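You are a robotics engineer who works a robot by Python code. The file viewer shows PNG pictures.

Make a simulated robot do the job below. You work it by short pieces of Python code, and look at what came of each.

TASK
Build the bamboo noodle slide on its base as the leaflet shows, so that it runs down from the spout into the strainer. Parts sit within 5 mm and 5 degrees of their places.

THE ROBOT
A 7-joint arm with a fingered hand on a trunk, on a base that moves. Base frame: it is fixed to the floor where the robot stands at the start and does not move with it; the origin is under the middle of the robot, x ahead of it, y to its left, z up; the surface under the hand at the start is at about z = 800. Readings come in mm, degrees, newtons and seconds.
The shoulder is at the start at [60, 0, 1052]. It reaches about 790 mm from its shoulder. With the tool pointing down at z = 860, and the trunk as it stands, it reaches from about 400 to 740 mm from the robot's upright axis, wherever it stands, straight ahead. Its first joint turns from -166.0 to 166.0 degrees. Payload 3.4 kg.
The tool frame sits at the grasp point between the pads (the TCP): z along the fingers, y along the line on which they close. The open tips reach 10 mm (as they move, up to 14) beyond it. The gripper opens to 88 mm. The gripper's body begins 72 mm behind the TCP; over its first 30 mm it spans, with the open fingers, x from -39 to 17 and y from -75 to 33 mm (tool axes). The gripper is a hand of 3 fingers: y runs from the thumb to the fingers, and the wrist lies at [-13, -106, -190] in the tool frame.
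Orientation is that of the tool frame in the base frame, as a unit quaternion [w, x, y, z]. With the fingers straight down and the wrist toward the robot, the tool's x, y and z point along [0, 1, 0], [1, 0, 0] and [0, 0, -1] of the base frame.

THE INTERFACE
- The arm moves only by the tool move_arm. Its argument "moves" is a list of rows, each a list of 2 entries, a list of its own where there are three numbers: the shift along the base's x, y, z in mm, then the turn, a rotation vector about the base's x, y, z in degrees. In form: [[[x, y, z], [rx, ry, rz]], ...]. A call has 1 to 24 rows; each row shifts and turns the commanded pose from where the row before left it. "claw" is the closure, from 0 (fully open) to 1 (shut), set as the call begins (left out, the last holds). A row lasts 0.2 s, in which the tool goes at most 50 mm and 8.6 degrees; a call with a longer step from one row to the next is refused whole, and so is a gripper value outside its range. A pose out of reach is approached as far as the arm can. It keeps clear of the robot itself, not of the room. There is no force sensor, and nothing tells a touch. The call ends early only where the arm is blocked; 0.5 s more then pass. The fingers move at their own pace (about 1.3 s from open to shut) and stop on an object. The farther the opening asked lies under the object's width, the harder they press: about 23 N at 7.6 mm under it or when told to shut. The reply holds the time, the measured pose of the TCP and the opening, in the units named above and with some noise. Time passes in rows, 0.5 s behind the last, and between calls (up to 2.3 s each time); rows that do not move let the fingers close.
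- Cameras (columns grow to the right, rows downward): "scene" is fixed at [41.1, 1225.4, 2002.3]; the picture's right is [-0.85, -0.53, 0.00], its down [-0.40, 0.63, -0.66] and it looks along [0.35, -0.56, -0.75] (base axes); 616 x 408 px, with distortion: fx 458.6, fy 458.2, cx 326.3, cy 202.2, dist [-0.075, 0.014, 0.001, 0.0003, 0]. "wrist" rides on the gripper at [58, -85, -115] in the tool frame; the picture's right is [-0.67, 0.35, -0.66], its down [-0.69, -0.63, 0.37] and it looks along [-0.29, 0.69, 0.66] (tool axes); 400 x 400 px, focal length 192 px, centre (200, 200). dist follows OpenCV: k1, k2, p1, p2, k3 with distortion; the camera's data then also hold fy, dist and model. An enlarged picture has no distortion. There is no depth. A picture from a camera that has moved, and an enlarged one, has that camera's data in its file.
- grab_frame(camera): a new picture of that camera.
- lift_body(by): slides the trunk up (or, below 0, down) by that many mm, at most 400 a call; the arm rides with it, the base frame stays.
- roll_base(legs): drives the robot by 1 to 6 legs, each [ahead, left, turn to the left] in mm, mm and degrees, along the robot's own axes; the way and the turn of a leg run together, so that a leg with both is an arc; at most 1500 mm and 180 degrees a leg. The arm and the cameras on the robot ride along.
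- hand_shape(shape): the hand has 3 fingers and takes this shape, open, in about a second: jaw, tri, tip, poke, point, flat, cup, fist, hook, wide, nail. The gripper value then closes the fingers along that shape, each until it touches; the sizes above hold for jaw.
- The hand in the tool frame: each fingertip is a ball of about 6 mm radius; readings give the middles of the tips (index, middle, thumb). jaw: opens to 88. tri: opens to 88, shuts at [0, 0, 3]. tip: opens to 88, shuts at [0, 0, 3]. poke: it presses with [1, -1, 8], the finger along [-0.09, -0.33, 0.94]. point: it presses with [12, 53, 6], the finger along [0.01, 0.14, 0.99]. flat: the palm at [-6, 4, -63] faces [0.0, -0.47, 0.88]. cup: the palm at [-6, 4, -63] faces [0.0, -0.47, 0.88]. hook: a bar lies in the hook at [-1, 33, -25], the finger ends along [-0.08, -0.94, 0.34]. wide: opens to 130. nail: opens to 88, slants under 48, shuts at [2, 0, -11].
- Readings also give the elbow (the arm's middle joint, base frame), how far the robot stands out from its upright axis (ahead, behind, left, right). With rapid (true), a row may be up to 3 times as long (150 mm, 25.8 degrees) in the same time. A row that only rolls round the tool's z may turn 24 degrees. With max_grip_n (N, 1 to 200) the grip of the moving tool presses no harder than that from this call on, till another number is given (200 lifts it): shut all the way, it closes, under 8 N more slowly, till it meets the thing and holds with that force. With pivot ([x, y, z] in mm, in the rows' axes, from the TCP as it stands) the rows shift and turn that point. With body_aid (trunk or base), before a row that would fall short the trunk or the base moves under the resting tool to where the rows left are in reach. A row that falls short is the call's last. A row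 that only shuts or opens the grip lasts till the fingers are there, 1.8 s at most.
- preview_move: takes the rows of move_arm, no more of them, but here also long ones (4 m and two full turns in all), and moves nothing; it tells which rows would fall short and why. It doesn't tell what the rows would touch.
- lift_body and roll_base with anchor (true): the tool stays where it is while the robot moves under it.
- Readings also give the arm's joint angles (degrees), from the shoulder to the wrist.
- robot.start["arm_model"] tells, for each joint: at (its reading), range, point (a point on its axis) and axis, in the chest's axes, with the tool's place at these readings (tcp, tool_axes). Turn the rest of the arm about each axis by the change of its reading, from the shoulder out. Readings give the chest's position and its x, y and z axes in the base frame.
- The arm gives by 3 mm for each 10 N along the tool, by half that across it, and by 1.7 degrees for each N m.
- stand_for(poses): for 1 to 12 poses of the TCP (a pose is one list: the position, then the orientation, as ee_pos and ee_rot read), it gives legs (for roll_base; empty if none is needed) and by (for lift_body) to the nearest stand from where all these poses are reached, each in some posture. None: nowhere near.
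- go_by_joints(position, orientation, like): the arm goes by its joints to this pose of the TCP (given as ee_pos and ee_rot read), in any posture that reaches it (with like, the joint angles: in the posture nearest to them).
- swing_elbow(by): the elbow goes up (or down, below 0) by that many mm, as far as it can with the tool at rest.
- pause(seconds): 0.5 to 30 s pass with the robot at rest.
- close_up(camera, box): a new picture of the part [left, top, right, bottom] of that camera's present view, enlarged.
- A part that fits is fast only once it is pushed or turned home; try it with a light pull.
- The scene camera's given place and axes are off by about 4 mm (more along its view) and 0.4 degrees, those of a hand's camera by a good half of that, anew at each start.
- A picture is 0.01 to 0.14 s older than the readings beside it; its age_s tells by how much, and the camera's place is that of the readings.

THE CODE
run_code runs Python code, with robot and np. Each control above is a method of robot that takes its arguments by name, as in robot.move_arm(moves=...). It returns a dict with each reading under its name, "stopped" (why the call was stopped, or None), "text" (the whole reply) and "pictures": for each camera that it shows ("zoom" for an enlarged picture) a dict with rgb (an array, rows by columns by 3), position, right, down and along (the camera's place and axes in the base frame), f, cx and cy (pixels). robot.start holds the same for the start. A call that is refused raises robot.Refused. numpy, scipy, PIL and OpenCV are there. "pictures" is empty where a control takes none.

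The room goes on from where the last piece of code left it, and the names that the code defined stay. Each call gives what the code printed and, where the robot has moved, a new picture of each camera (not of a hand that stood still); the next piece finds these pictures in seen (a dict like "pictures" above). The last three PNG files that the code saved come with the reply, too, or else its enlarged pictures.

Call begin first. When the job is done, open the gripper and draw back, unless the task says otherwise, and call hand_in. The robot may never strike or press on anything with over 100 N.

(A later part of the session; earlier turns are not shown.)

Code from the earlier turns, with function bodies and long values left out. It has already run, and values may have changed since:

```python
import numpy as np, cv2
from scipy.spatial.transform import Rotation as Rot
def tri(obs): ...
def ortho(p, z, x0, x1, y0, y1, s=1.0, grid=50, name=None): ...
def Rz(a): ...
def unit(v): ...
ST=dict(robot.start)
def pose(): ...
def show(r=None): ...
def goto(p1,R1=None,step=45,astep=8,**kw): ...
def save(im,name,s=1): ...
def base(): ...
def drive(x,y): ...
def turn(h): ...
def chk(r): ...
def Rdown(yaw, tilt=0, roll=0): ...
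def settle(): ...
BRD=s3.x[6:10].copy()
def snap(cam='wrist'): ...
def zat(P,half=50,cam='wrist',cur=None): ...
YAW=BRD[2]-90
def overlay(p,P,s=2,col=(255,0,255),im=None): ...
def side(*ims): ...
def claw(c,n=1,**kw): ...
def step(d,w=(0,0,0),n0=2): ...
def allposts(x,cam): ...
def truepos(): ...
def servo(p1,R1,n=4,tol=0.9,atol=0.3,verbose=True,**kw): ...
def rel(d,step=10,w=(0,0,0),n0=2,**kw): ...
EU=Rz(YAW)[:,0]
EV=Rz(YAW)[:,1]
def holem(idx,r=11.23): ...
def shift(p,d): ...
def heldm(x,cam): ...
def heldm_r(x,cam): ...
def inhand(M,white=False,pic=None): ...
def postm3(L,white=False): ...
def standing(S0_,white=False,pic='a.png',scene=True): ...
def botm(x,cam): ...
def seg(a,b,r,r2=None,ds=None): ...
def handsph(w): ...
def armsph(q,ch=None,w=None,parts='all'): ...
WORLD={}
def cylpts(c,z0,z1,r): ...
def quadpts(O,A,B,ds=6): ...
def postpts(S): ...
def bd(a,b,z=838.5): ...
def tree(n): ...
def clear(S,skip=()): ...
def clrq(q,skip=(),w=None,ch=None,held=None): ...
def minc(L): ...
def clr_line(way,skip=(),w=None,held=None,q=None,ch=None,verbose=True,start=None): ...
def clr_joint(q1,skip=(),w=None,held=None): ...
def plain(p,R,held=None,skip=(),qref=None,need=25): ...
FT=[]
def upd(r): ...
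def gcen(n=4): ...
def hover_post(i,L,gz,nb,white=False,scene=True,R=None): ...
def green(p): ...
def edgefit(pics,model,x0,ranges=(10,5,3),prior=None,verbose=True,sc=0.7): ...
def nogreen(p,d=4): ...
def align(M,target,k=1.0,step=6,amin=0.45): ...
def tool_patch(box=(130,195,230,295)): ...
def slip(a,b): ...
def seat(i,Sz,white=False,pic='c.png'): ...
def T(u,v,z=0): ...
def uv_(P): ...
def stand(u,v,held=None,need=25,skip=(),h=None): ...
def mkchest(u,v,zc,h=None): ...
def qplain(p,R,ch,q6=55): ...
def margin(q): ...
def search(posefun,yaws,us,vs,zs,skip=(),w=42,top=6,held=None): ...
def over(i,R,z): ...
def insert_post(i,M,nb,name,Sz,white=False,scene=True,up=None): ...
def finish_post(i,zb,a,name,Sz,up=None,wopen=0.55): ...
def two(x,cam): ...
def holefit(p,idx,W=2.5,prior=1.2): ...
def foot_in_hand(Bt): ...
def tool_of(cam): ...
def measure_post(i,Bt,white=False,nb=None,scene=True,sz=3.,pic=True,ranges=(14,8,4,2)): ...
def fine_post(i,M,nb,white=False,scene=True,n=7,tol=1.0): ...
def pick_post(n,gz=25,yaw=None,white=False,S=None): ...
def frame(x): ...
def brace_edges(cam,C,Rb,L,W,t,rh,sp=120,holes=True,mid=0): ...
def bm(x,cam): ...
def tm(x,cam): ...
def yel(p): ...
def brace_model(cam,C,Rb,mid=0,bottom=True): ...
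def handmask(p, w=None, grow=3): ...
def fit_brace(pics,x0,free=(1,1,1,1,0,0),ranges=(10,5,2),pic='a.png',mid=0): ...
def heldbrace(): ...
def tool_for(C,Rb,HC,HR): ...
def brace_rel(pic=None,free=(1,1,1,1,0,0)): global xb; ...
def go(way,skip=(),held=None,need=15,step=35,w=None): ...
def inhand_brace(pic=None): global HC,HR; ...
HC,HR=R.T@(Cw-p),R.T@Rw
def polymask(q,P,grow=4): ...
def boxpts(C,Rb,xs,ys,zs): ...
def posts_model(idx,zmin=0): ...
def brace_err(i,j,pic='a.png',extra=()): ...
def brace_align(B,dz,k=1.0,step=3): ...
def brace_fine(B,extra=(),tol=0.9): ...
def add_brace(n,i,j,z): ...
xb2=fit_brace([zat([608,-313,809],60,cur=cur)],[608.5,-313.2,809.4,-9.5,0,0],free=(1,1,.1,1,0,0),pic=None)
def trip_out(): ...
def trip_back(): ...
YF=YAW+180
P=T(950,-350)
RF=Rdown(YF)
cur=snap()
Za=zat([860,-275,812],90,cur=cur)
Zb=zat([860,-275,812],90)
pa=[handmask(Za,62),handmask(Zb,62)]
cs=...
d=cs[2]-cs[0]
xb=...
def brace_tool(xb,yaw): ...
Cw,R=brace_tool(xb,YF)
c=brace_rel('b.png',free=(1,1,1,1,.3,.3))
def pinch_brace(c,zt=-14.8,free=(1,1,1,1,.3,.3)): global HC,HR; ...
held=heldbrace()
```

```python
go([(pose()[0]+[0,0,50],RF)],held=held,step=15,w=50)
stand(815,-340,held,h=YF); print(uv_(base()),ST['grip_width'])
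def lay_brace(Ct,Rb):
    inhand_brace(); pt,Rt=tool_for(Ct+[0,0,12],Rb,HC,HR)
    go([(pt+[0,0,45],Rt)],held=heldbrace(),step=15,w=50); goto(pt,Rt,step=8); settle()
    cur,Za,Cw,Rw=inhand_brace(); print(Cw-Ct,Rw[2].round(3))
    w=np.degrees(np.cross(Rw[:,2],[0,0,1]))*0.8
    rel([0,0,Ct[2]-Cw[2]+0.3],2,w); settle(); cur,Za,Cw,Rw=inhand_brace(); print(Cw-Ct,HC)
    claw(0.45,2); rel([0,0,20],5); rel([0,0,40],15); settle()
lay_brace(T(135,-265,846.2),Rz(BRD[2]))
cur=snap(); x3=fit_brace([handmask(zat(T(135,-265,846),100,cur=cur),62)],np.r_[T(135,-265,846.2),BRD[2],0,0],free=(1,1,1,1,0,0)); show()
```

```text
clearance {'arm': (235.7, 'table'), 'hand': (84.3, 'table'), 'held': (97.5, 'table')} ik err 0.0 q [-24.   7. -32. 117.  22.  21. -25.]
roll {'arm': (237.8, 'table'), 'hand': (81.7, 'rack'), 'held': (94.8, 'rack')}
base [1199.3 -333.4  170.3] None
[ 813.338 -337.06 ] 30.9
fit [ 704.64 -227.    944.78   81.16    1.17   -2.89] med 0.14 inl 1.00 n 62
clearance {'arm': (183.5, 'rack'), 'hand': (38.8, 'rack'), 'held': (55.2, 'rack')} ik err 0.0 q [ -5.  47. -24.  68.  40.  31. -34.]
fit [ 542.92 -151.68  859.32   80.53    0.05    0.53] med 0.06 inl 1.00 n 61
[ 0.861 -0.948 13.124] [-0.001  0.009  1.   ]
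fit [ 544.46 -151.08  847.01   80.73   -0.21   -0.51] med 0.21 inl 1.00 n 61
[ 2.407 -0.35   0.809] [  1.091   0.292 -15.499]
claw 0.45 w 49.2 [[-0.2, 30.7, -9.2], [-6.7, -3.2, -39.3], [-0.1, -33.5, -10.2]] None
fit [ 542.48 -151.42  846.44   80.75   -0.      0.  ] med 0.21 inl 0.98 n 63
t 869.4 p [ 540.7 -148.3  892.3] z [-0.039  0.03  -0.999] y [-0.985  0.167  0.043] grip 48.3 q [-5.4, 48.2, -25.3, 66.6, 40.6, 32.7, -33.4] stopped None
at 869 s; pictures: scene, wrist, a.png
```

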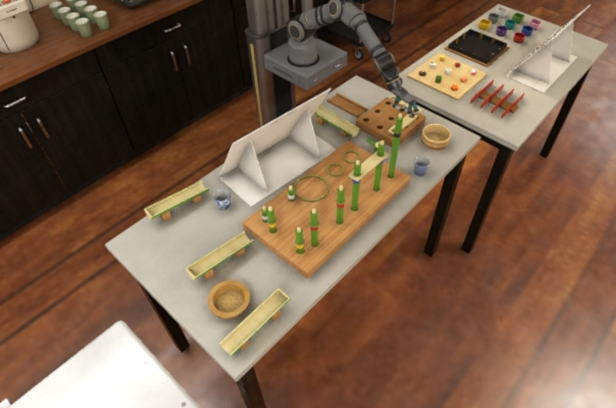

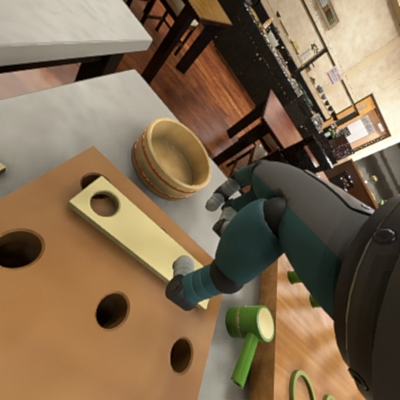

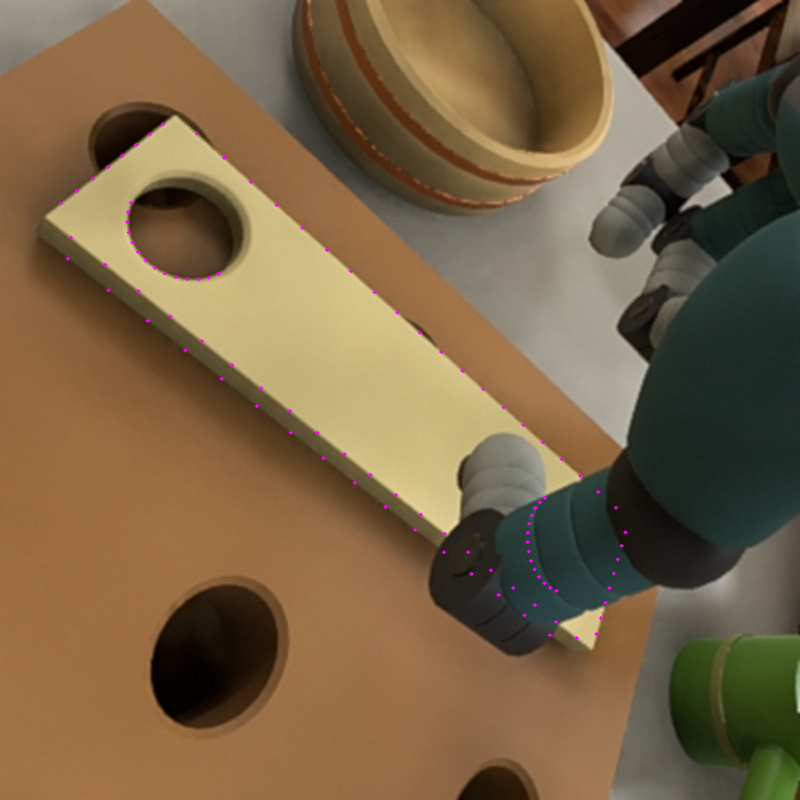

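```python
WORLD['b3']=quadpts(T(135-18,-265-79,846.4),EU*36,EV*158,5)
go([(T(300,-380,950),RF)],w=50)
stand(910,-400,h=YF)
r=upd(robot.hand_shape(shape='poke')); print(r['fingertips'],r['grip_width'])
go([(T(330,-400,920),RF)],w=50); settle()
cur=snap(); Za=zat(xb2[:3],70,cur=cur); xb2=fit_brace([handmask(Za,10)],xb2,free=(1,1,.1,1,0,0),pic='a.png')
Cw,Rw=frame(xb2); hole=Cw+Rw[:,0]*60; print(uv_(hole))
tipo=np.array([1,-1,8.]); g=np.r_[hole[:2],825]-RF@tipo
go([(g+[0,0,30],RF)],w=10); servo(g,RF,step=10,tol=1.3); settle(); show(); print(FT[-1])
cur=snap(); save(side(cv2.resize(zat(hole,70,cur=cur)['rgb'],None,fx=2,fy=2),zat(hole+[0,0,30],34,'scene')),'b.png')
```

```text
clearance {'arm': (193.7, 'leaflet'), 'hand': (42.8, 'b3')} ik err 0.0 q [-47.   8. -45. 114.   6.  24.  -0.]
roll {'arm': (238.3, 'table'), 'hand': (102.6, 'rack')}
base [1282.9 -411.5  170.6] None
[[0.4, 6.6, 3.7], [-8.0, -3.0, -37.0], [10.4, 1.9, -33.8]] 0.0
clearance {'arm': (258.4, 'table'), 'hand': (75.2, 'rack')} ik err 0.0 q [-23.  24. -31.  99.  31.  25. -25.]
fit [ 607.58 -314.6   810.57   -9.52    0.      0.  ] med 0.20 inl 0.85 n 100
[ 286.587 -415.907]
clearance {'arm': (191.3, 'rack'), 'hand': (35.2, 'rack')} ik err 0.0 q [-19.  38. -25.  88.  37.  22. -27.]
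servo err [-0.67 -0.07 -0.8 ] [ 0.13  0.56 -0.14]
t 881.1 p [ 666.6 -323.2  833.8] z [ 0.01  -0.002 -1.   ] y [-0.987  0.162 -0.01 ] grip 0.0 q [-15.9, 41.2, -21.6, 88.3, 38.5, 19.0, -29.0] stopped None
[[  2.3   0.3   3.4]
 [ -8.   -2.6 -39.5]
 [  5.2  -3.4 -34.5]]
at 881 s; pictures: scene, wrist, a.png, b.png
```

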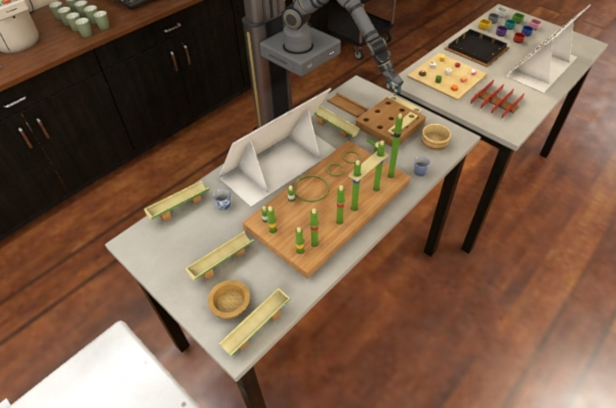

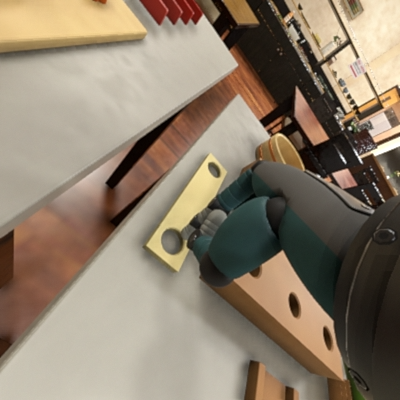

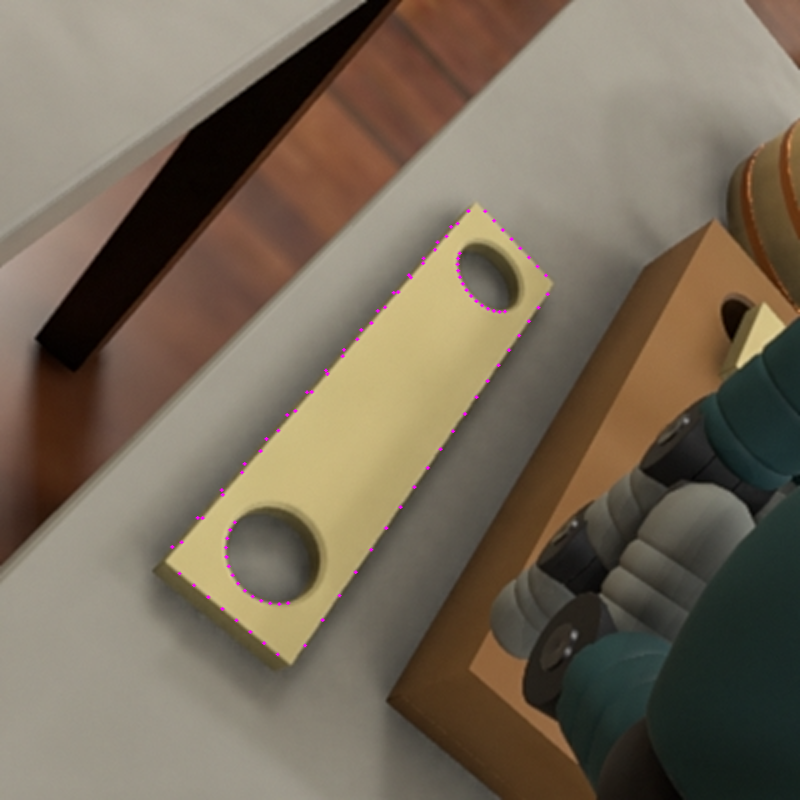

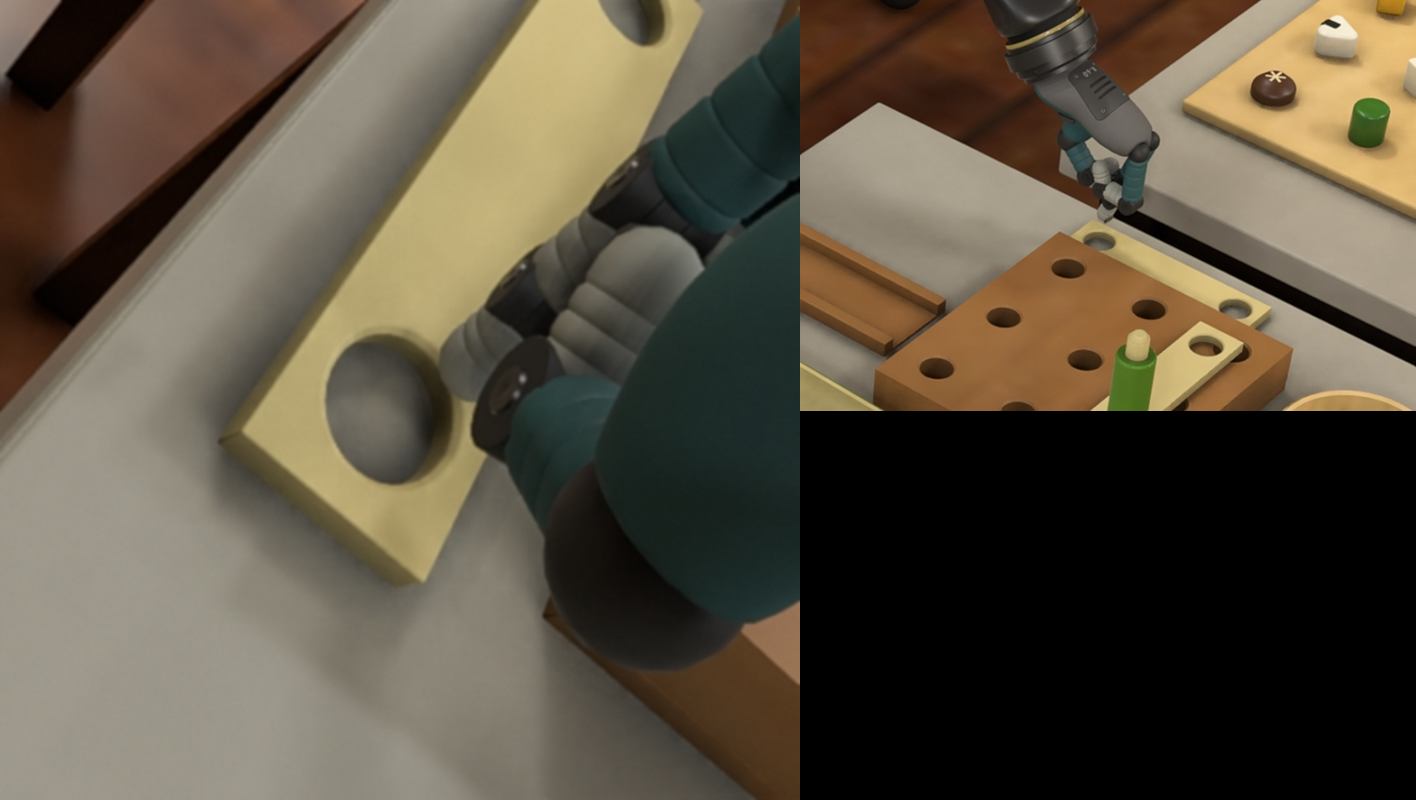

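```python
rel([0,0,811.6-pose()[0][2]],4); settle(); show()
rel(EU*35,4); settle(); show()
cur=snap(); Za=zat(xb2[:3]+EU*50,100,cur=cur)
x=fit_brace([handmask(Za,10)],xb2+np.r_[EU*30,0,0,0],free=(1,1,.1,1,0,0),pic='a.png'); print(uv_(x[:2]))
```

```text
t 883.2 p [ 663.9 -323.9  811. ] z [ 0.01  -0.002 -1.   ] y [-0.987  0.162 -0.01 ] grip 0.0 q [-13.8, 43.8, -18.6, 87.9, 39.7, 16.1, -30.8] stopped None
t 886.0 p [ 698.8 -329.5  811. ] z [ 0.01  -0.002 -1.   ] y [-0.987  0.162 -0.01 ] grip 0.0 q [-11.6, 36.9, -14.4, 98.8, 40.3, 10.8, -34.7] stopped None
fit [ 634.36 -320.41  810.72  -10.2     0.      0.  ] med 0.24 inl 0.94 n 64
[ 253.958 -417.179]
at 886 s; pictures: scene, wrist, a.png
```

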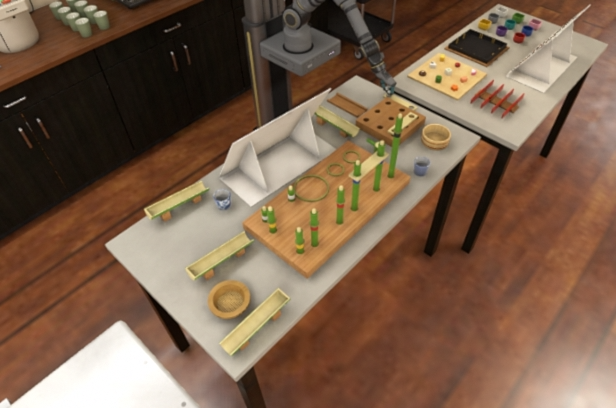

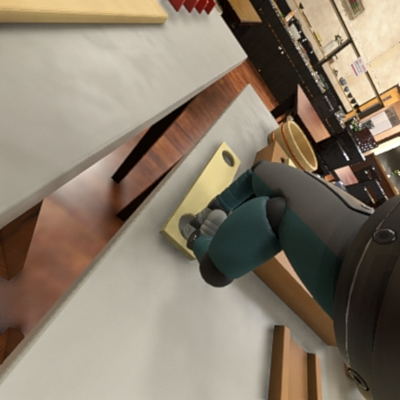

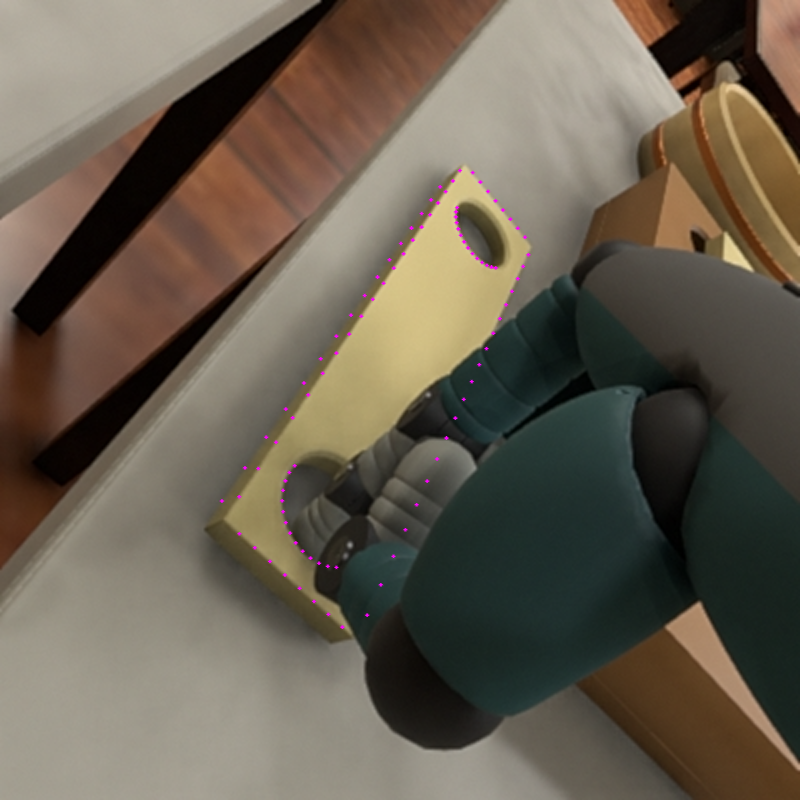

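```python
xb2=x; rel([0,0,30],6); rel([0,0,90],25)
upd(robot.lift_body(by=-60)); stand(975,-400,h=YF)
Cw,Rw=frame(xb2); hole=Cw+Rw[:,0]*60; tipo=np.array([2,0,3.4])
g=np.r_[hole[:2],830]-RF@tipo
go([(g+[0,0,30],RF)],w=10); servo(g,RF,step=10,tol=1.3); settle()
cur=snap(); x=fit_brace([handmask(zat(xb2[:3]+EU*20,100,cur=cur),10)],xb2,free=(1,1,.1,1,0,0),pic=None); assert np.linalg.norm(x[:2]-xb2[:2])<4
p,R=pose(); clr_line([(np.r_[p[:2],811.5],R),(np.r_[p[:2],811.5]+EU*125+EV*14,R)],skip=('table',),w=10)
rel([0,0,811.6-pose()[0][2]],4); rel(EU*125+EV*14,5); settle(); show()
rel(-EU*3,3); rel([0,0,30],6); rel([0,0,70],20); settle()
cur=snap(); Cg=xb2[:3]+EU*118+EV*8
xb2=fit_brace([handmask(zat(Cg,95,cur=cur),10)],np.r_[Cg,-5,0,0],free=(1,1,.05,1,0,0),ranges=(25,12,5,2),pic='a.png'); print(uv_(xb2[:2]))
```

```text
roll {'arm': (212.3, 'table'), 'hand': (44.8, 'rack')}
base [1350.8 -423.1  170.5] None
clearance {'arm': (203.3, 'table'), 'hand': (37.0, 'rack')} ik err 0.0 q [-20.  43. -32.  71.  34.  36. -19.]
servo err [ 0.84 -1.36 -1.4 ] [-0.26 -0.22  0.44]
fit [ 634.   -320.74  810.17  -10.15    0.      0.  ] med 0.19 inl 0.89 n 81
clearance {'arm': (148.1, 'table'), 'hand': (23.1, 'rack')} ik err 0.0 q [-19.  20. -24. 113.  37.  13. -33.]
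t 904.7 p [ 818.6 -337.2  811.3] z [-0.004  0.005 -1.   ] y [-0.985  0.172  0.005] grip 0.0 q [-19.1, 20.2, -23.1, 113.1, 35.1, 13.0, -31.7] stopped None
fit [ 752.57 -333.07  810.08   -5.63   -0.     -0.  ] med 0.20 inl 0.84 n 100
[ 372.635 -410.225]
at 909 s; pictures: scene, wrist, a.png
```

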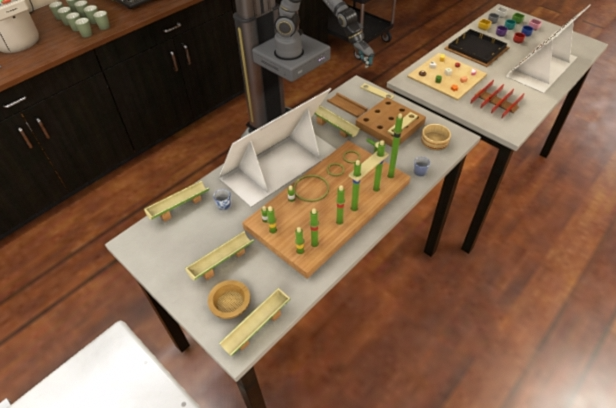

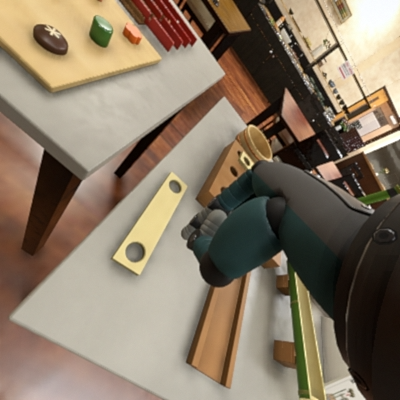

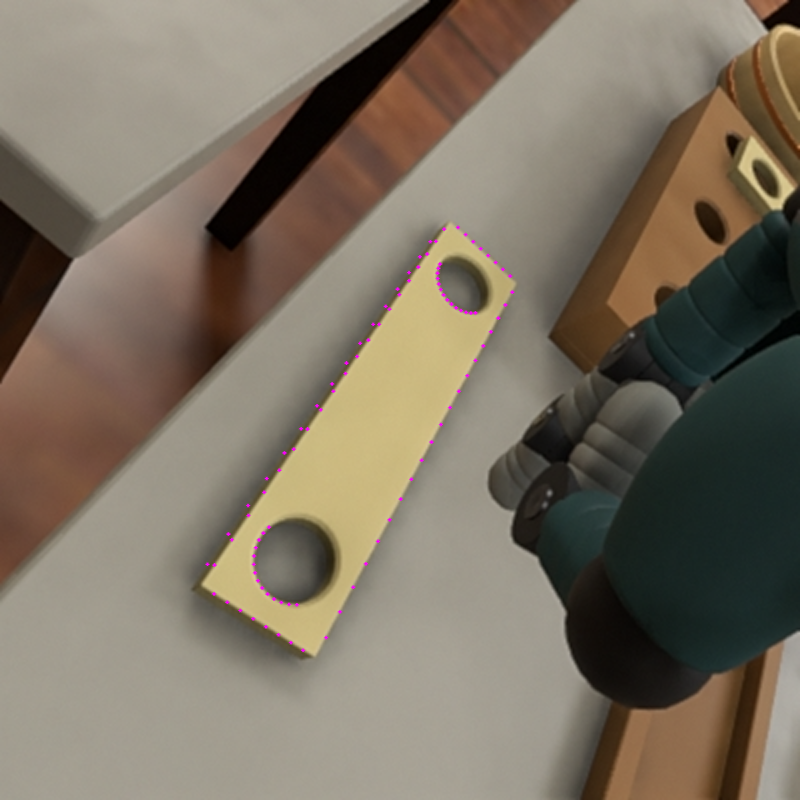

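```python
rel([0,0,60],25); r=upd(robot.hand_shape(shape='nail')); claw(0.46)
stand(860,-440,h=YF)
xb=xb2.copy(); Cw,R=brace_tool(xb,-95.6); print(R.round(2))
go([(Cw+[0,0,150],Rdown(-140)),(Cw+[0,0,100],R),(Cw+[0,0,50],R)],w=50)
p,_=pose(); clr_line([(Cw-[0,0,14],R)],skip=('table',),w=50)
servo(Cw+[0,0,8]-R[:,0]*1.2+R[:,1]*0.3,R,step=10,tol=1.2); settle(); show()
c=brace_rel('b.png',free=(1,1,1,1,0,0))
pinch_brace(c,zt=-14.3,free=(1,1,1,1,0,0))
```

```text
claw 0.46 w 42.8 [[0.2, 28.2, -9.9], [-8.4, -3.3, -41.3], [-0.1, -28.1, -10.9]] None
roll {'arm': (240.1, 'table'), 'hand': (135.9, 'rack')}
base [1232.  -445.   170.3] None
[[ 1.  -0.1  0. ]
 [-0.1 -1.  -0. ]
 [ 0.   0.  -1. ]]
clearance {'arm': (170.5, 'rack'), 'hand': (47.8, 'table')} ik err 0.0 q [  -2.   35.  -27.   82.   48.   88. -128.]
clearance {'arm': (113.8, 'rack'), 'hand': (62.7, 'rack')} ik err 0.0 q [  -1.   41.  -25.   85.   50.   82. -134.]
servo err [ 1.14 -0.05 -0.22] [ 0.01  0.11 -0.13]
t 921.4 p [ 750.2 -333.2  818.4] z [ 0.002 -0.    -1.   ] y [-0.096 -0.995 -0.   ] grip 48.3 q [-0.9, 39.3, -24.8, 83.2, 48.7, 84.1, -131.0] stopped None
fit [ 751.87 -332.01  809.24   -5.65   -0.     -0.  ] med 0.04 inl 0.98 n 64
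  in tool [ 0.83 -0.68  8.36] yaw 0.1 pitch 0.2 read z 818.4 w 48.3 [[0.3, 30.1, -9.9], [0.2, -31.3, -11.0]]
fit [ 752.47 -332.66  808.81   -5.65   -0.     -0.  ] med 0.06 inl 0.98 n 64
  in tool [  0.58  -1.68 -13.76] yaw 0.1 pitch 0.2 read z 796.6 w 47.0 [[-0.4, 29.6, -10.9], [0.4, -29.8, -11.1]]
claw 1.0 w 32.4 [[0.6, 20.8, -11.6], [-8.0, -3.4, -41.5], [0.5, -23.4, -12.0]] None
fit [ 751.63 -334.58  807.92   -4.62   -1.12   -1.46] med 0.08 inl 0.96 n 56
  in tool [  1.51   1.42 -11.76] yaw -0.9 pitch -1.3 read z 795.6 w 32.4 [[0.6, 20.8, -11.6], [0.5, -23.4, -12.0]]
fit [ 752.23 -335.71  819.9    -4.21   -0.97   -0.61] med 0.10 inl 0.96 n 56
[  1.606   2.023 -11.576] 31.0
Traceback (most recent call last):
  File "code105", line 9, in <module>
    pinch_brace(c,zt=-14.3,free=(1,1,1,1,0,0))
    ~~~~~~~~~~~^^^^^^^^^^^^^^^^^^^^^^^^^^^^^^^
  File "code100", line 10, in pinch_brace
    rel([0,0,12],3); settle(); inhand_brace('a.png'); print(HC,ST['grip_width']); assert 27<ST['grip_width']<34 and HC[2]<-12.5
                                                                                         ^^^^^^^^^^^^^^^^^^^^^^^^^^^^^^^^^^^^^^
AssertionError
at 927 s; pictures: scene, wrist, b.png, a.png
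```

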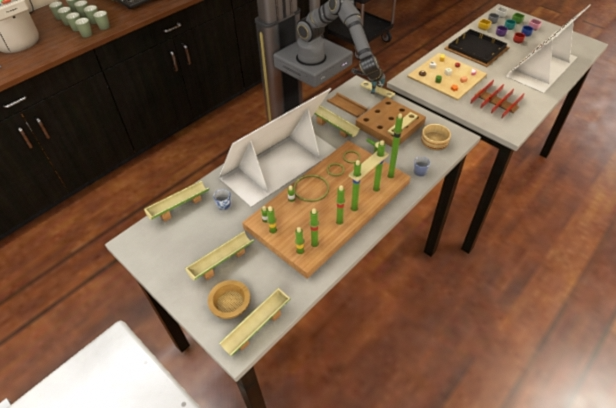

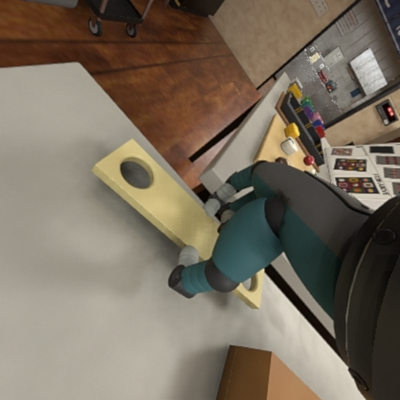

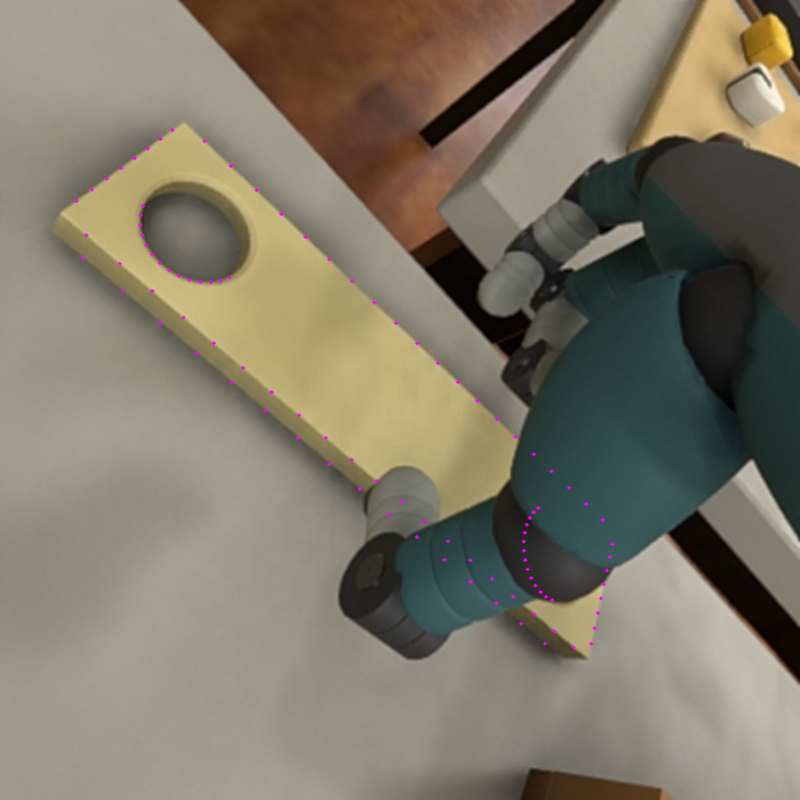

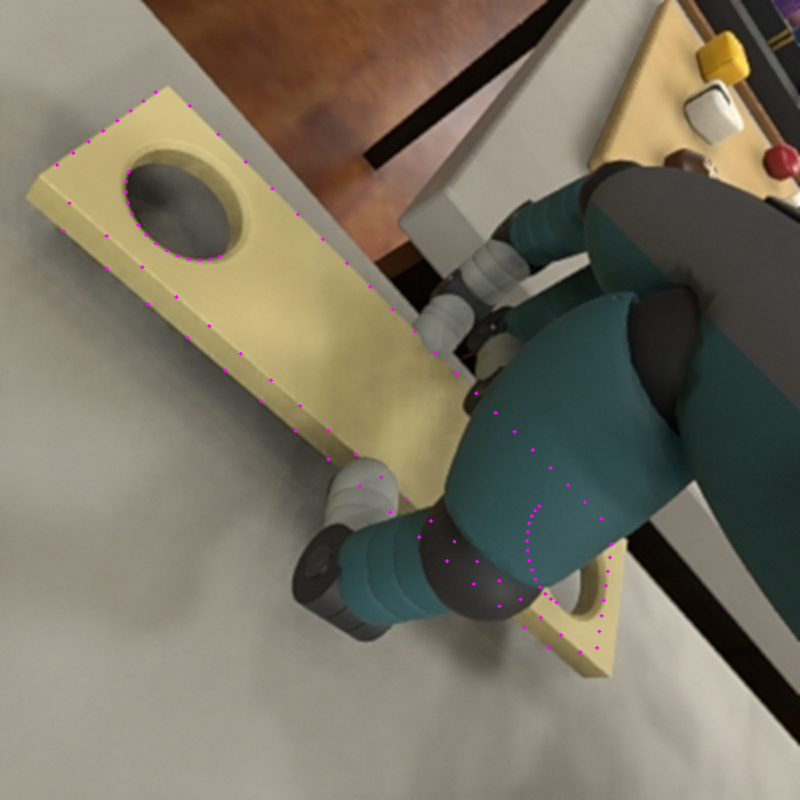

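```python
def inhand_brace(pic=None):
    global HC,HR
    cur=snap(); p,R=tool_of(cur); zz=zat(p+R@[1.3,0,-14.3],115,cur=cur); best=None
    s=np.sign(HR[0,0])
    for C0,R0_ in ((HC,HR),(np.array([1.3,0,-14.3]),np.diag([s,-s,-1.]))):
        e=Rot.from_matrix(R@R0_).as_euler('ZYX',degrees=True); zm=handmask(zz,36); m=lambda x,cam:brace_model(cam,*frame(x))
        x=edgefit([zm],m,np.r_[p+R@C0,e],ranges=(10,5,2),prior=[3,3,2,3,3,3],verbose=False); sc=edgefit.q[1]*edgefit.q[2]
        if best is None or sc>best[0]+0.5: best=(sc,x,edgefit.q)
    x=best[1]; Cw,Rw=frame(x); print('fit',x.round(2),np.round(best[2],2))
    if pic: save(overlay(zz,m(x,zz)[0]),pic)
    HC,HR=R.T@(Cw-p),R.T@Rw; return cur,zz,Cw,Rw
inhand_brace('a.png'); print(HC); upd(robot.pause(seconds=4)); inhand_brace('a.png'); print(HC,ST['grip_width'])
```

```text
fit [ 752.31 -333.93  822.44   -5.28    0.69    0.11] [ 0.23  1.   63.  ]
[  1.504   0.25  -14.117]
fit [ 752.3  -333.92  822.42   -5.3     0.72    0.13] [ 0.23  1.   63.  ]
[  1.501   0.249 -14.102] 31.0
at 931 s; pictures: scene, wrist, a.png
```

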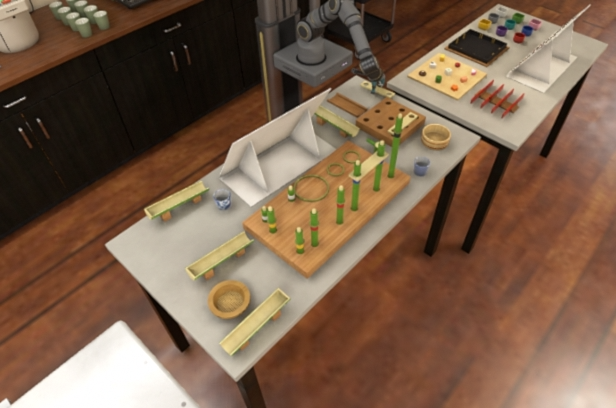

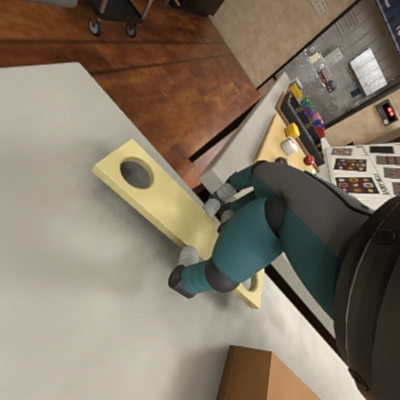

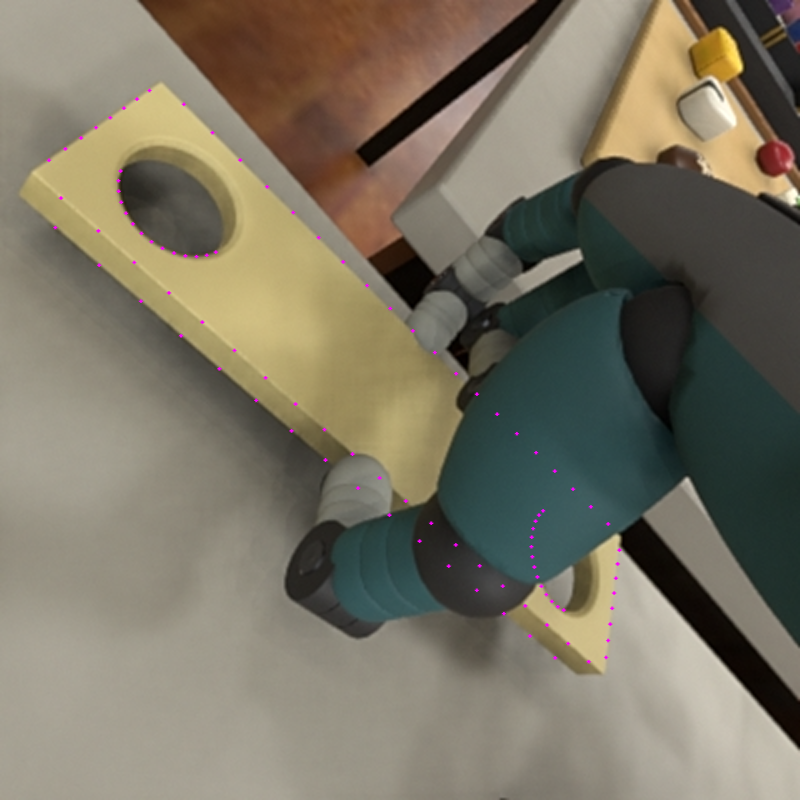

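```python
held=heldbrace(); rel([0,0,40],8); p,R=pose()
go([(T(350,-370,920),R),(T(290,-300,920),RF)],held=held,step=15,w=50)
lay_brace(T(245,-265,846.2),Rz(BRD[2]))
cur=snap(); x2=fit_brace([handmask(zat(T(245,-265,846),100,cur=cur),62)],np.r_[T(245,-265,846.2),BRD[2],0,0],free=(1,1,1,1,0,0),pic=None)
WORLD['b2']=quadpts(T(245-18,-265-79,846.4),EU*36,EV*158,5)
upd(robot.hand_shape(shape='jaw'))
go([(T(400,-300,1000),RF)],w=88)
stand(940,-200,h=YF)
go([(T(480,-160,1010),Rdown(YF+10))],w=88); settle()
cur=snap(); TA=zat([790,-45,840],100,cur=cur)
go([(T(450,-280,930),Rdown(YF-55))],w=88); settle()
cur=snap(); TB=zat([790,-45,840],120,cur=cur); TS=zat([790,-45,830],34,'scene')
save(side(cv2.resize(TA['rgb'],None,fx=2,fy=2),cv2.resize(TB['rgb'],None,fx=2,fy=2)),'a.png'); save(TS,'b.png',2)
```

```text
clearance {'arm': (170.8, 'rack'), 'hand': (50.4, 'table'), 'held': (37.3, 'rack')} ik err 0.0 q [-16.  29. -49.  88.  51.  46. -51.]
fit [ 687.52 -215.4   930.81  -99.96    0.66   -0.69] [ 0.03  1.   64.  ]
clearance {'arm': (128.1, 'table'), 'hand': (28.4, 'rack'), 'held': (33.3, 'rack')} ik err 48.5 q [ 11.  68. -14.  16.   0. 112. 159.]
Traceback (most recent call last):
  File "code107", line 4, in <module>
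    lay_brace(T(245,-265,846.2),Rz(BRD[2]))
    ~~~~~~~~~^^^^^^^^^^^^^^^^^^^^^^^^^^^^^^
  File "code101", line 6, in lay_brace
    go([(pt+[0,0,45],Rt)],held=heldbrace(),step=15,w=50); goto(pt,Rt,step=8); settle()
    ~~^^^^^^^^^^^^^^^^^^^^^^^^^^^^^^^^^^^^^^^^^^^^^^^^^^
  File "code92", line 4, in go
    assert e<1.5,'reach'; assert min(v[0] for v in o.values())>need,'clearance'
           ^^^^^
AssertionError: reach
at 941 s; pictures: scene, wrist, 1490_zoom.png
```

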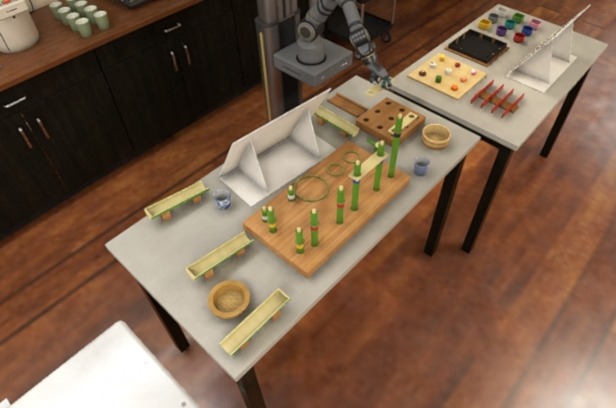

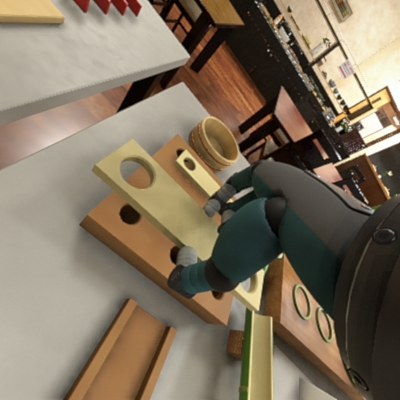

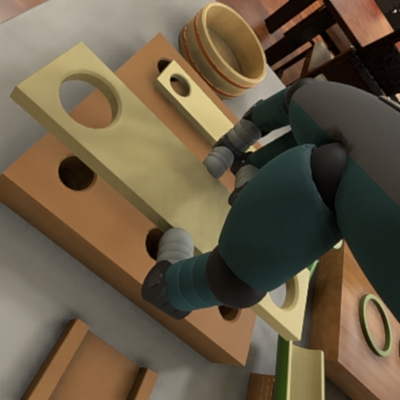

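```python
lay_brace(T(245,-265,846.2),Rz(BRD[2]+180))
cur=snap(); x2=fit_brace([handmask(zat(T(245,-265,846),100,cur=cur),62)],np.r_[T(245,-265,846.2),BRD[2],0,0],free=(1,1,1,1,0,0),pic=None)
WORLD['b2']=quadpts(T(245-18,-265-79,846.4),EU*36,EV*158,5)
go([(T(400,-300,1000),RF)],w=50)
upd(robot.hand_shape(shape='jaw'))
stand(940,-200,h=YF)
go([(T(480,-160,1010),Rdown(YF+10))],w=88); settle()
cur=snap(); TA=zat([790,-45,840],100,cur=cur)
go([(T(450,-280,930),Rdown(YF-55))],w=88); settle()
cur=snap(); TB=zat([790,-45,840],120,cur=cur); TS=zat([790,-45,830],34,'scene')
save(side(cv2.resize(TA['rgb'],None,fx=2,fy=2),cv2.resize(TB['rgb'],None,fx=2,fy=2)),'a.png'); save(TS,'b.png',2)
```

```text
fit [ 687.48 -215.41  930.78  -99.98    0.71   -0.79] [ 0.03  1.   63.  ]
clearance {'arm': (186.6, 'leaflet'), 'hand': (41.6, 'rack'), 'held': (55.2, 'rack')} ik err 0.0 q [ -3.  43. -43.  70.  58.  52. -52.]
fit [ 651.33 -168.3   858.33  -98.33    0.02    1.51] [ 0.03  1.   62.  ]
[ 0.772  0.526 12.129] [-0.     0.026  1.   ]
fit [ 650.96 -169.62  846.5   -98.16    0.21    0.32] [ 0.03  1.   62.  ]
[ 0.404 -0.793  0.301] [  1.159   0.186 -14.398]
claw 0.45 w 48.5 [[0.0, 31.8, -11.5], [-8.3, -2.3, -40.3], [0.7, -31.1, -10.5]] None
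fit [ 653.48 -169.09  846.1    81.86   -0.      0.  ] med 0.05 inl 1.00 n 61
clearance {'arm': (199.0, 'leaflet'), 'hand': (47.7, 'b2')} ik err 0.0 q [-26.  -6. -50. 103.  15.  47. -33.]
roll {'arm': (241.4, 'table'), 'hand': (78.1, 'leaflet')}
base [1344.4 -215.3  170.2] None
clearance {'arm': (266.7, 'leaflet'), 'hand': (85.2, 'leaflet')} ik err 0.0 q [-30. -13. -37. 108.   4.  47. -21.]
clearance {'arm': (259.8, 'table'), 'hand': (117.5, 'table')} ik err 0.0 q [-32.  12.  -8.  99. -38.  67.  94.]
at 962 s; pictures: scene, wrist, a.png, b.png
```

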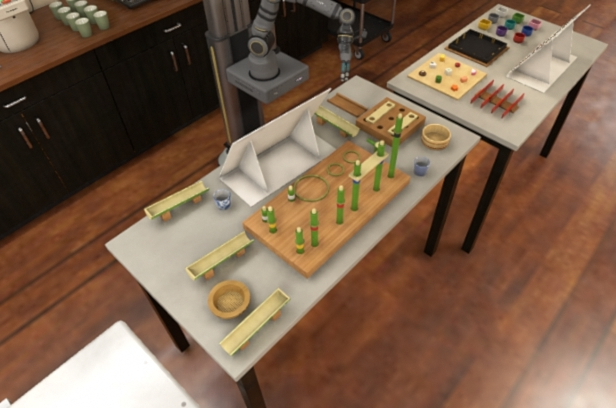

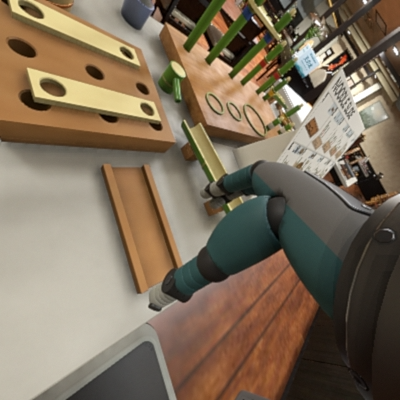

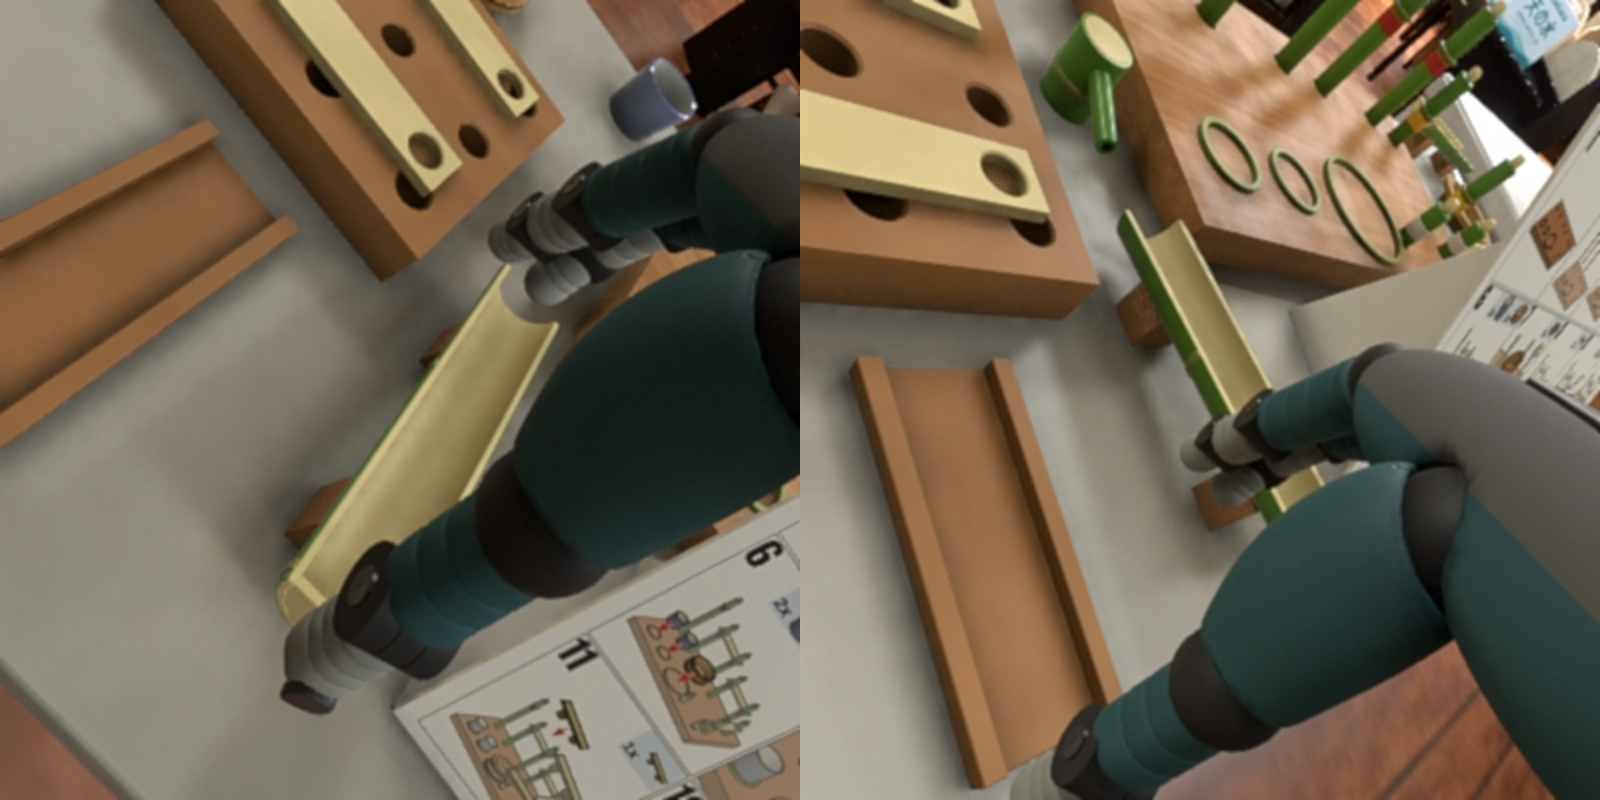

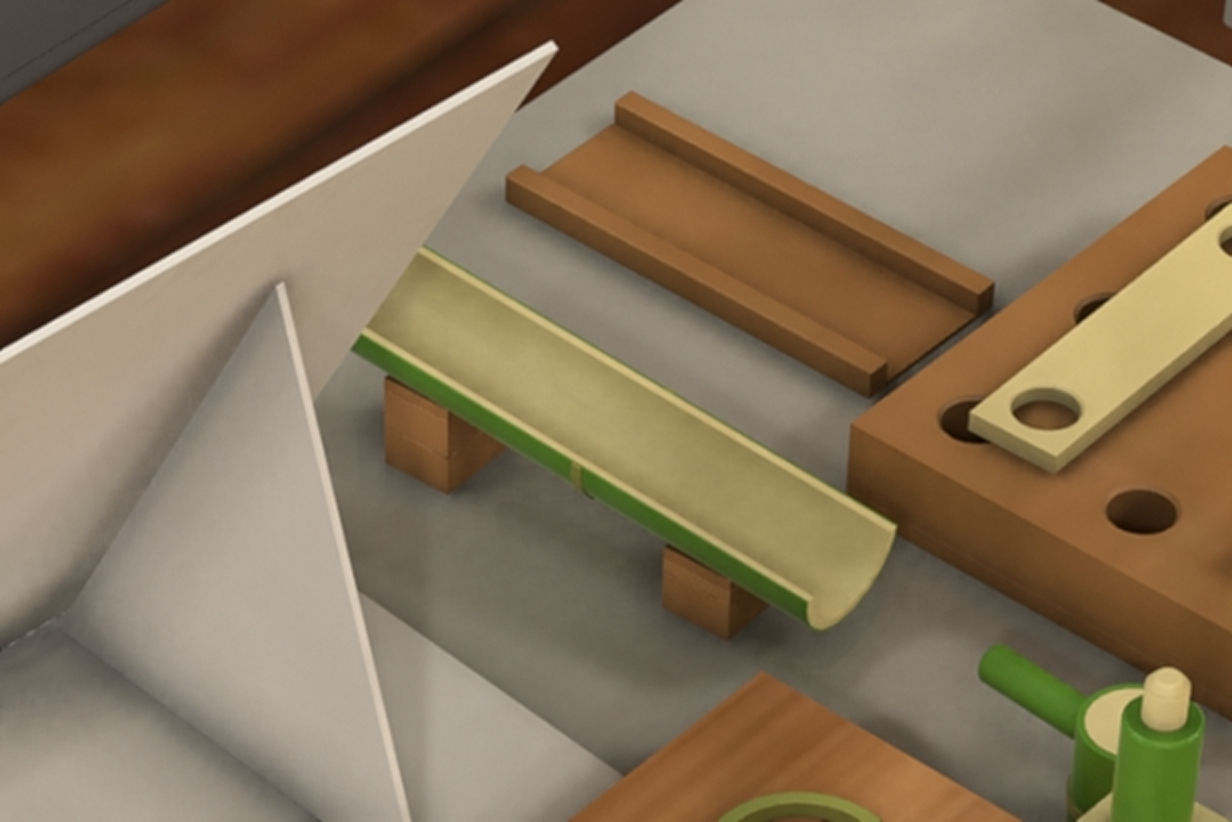

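```python
go([(T(520,-280,1050),RF),(T(540,-200,1150),RF)],w=88)
upd(robot.lift_body(by=70)); show()
trip_back()
chk(drive(*T(-700,-165)[:2])); stand(-412,-165); print(uv_(base()),ST['chest position'])
R0=Rdown(YAW); upd(robot.hand_shape(shape='nail')); claw(0.46)
plain(T(110,-265,1000),R0)
def fetch_brace(x0):
    global xb
    xb=np.array(x0); Cw,R=brace_tool(xb,YAW)
    go([(Cw+[0,0,50],R)],w=50,skip=('b2','b3'))
    servo(Cw+[0,0,8]-R[:,0]*1.2+R[:,1]*0.3,R,step=10,tol=1.5); settle()
    cur=snap(); xb=fit_brace([zat(xb[:3],115,cur=cur)],xb,free=(1,1,.1,1,0,0),pic='b.png',ranges=(14,7,3)); assert np.linalg.norm(xb[:2]-x0[:2])<5 and edgefit.q[1]>0.85
    c=brace_rel(free=(1,1,1,1,0,0)); pinch_brace(c,zt=-14.3,free=(1,1,1,1,0,0))
def pinch_brace(c,zt=-14.8,free=(1,1,1,1,.3,.3)):
    global HC,HR
    for k in range(3):
        p,R=pose(); d=np.array([c[0]-1.3,c[1]+0.3,c[2]-zt])
        if k>0 and abs(d[2])<0.9 and abs(d[1])<1.8 and abs(d[0])<1.5: break
        rel(R@(d*[.8,.8,1]),3); settle(); c=brace_rel(free=free)
    p,R=tool_of(snap()); Cw,Rw=frame(xb); HC,HR=R.T@(Cw-p),R.T@Rw
    claw(1.0,2,max_grip_n=5)
    rel([0,0,12],3); settle(); inhand_brace('a.png'); print(HC,ST['grip_width']); assert 27<ST['grip_width']<34 and HC[2]<-12.9
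fetch_brace(x3); del WORLD['b3']
```

```text
clearance {'arm': (278.4, 'table'), 'hand': (134.7, 'table')} ik err 0.0 q [-35. -22. -24.  90. -15.  74.   9.]
t 966.7 p [ 952.3 -150.8 1220. ] z [ 0.007 -0.005 -1.   ] y [-0.986  0.165 -0.007] grip 88.0 q [-33.8, -21.2, -23.8, 89.1, -13.8, 74.0, 8.1] stopped None
base [1454.3 -233.7  170.3] None
base [1431.3 -446.6  170.3] None
base [ 1182.3 -1234.7   170.7] None
base [  998.7 -2112.3   170.3] None
base [   94.1 -2122.4   171.1] None
base [   97.8 -2125.8   -90.9] None
base [   94.3 -2122.    -10.4] None
base [ -583.6 -1949.4   -10.8] None
base [-364.  -229.4   -8.9] None
base [-269.    86.8   -9. ] None
roll {'arm': (250.7, 'table'), 'hand': (172.2, 'black')}
base [16.9 38.9 -8.7] None
[-414.198 -164.34 ] [18.2, 38.7, 1017.0]
claw 0.46 w 45.2 [[0.2, 26.8, -10.1], [-7.0, -4.2, -42.9], [0.2, -27.2, -9.9]] None
joint path {'arm': (200.3, 'black'), 'hand': (141.4, 'black')}
t 1014.7 p [ 518.  -146.9  999.1] z [ 0.005  0.004 -1.   ] y [ 0.987 -0.162  0.004] grip 48.1 q [19.4, 8.8, 1.0, 102.3, 18.8, 34.8, -30.0] stopped None
clearance {'arm': (207.9, 'black'), 'hand': (48.9, 'rack')} ik err 0.0 q [ 22.  22.   6. 105.  26.  19. -39.]
servo err [ 0.58 -0.36 -0.06] [-0.09 -0.07 -0.  ]
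fit [ 541.53 -151.11  847.05   80.72    0.     -0.  ] med 0.20 inl 1.00 n 62
fit [ 541.49 -151.1   847.13   80.73    0.     -0.  ] med 0.24 inl 1.00 n 62
  in tool [ 1.97 -0.15  8.34] yaw -0.1 pitch 0.1 read z 854.6 w 48.1 [[0.2, 30.4, -10.6], [0.1, -29.2, -10.5]]
fit [ 542.08 -150.85  846.36   80.7     0.     -0.  ] med 0.24 inl 1.00 n 60
  in tool [  0.84   0.68 -13.97] yaw -0.1 pitch 0.1 read z 832.5 w 47.4 [[0.2, 30.4, -10.6], [0.1, -29.2, -10.5]]
claw 1.0 w 31.4 [[0.9, 21.3, -11.1], [-7.8, -3.3, -44.7], [1.3, -23.2, -11.1]] None
fit [ 541.03 -150.97  857.43   81.1     0.41   -0.33] [ 0.08  1.   62.  ]
[  1.334  -0.048 -13.633] 31.1
at 1025 s; pictures: scene, wrist, b.png, a.png
```

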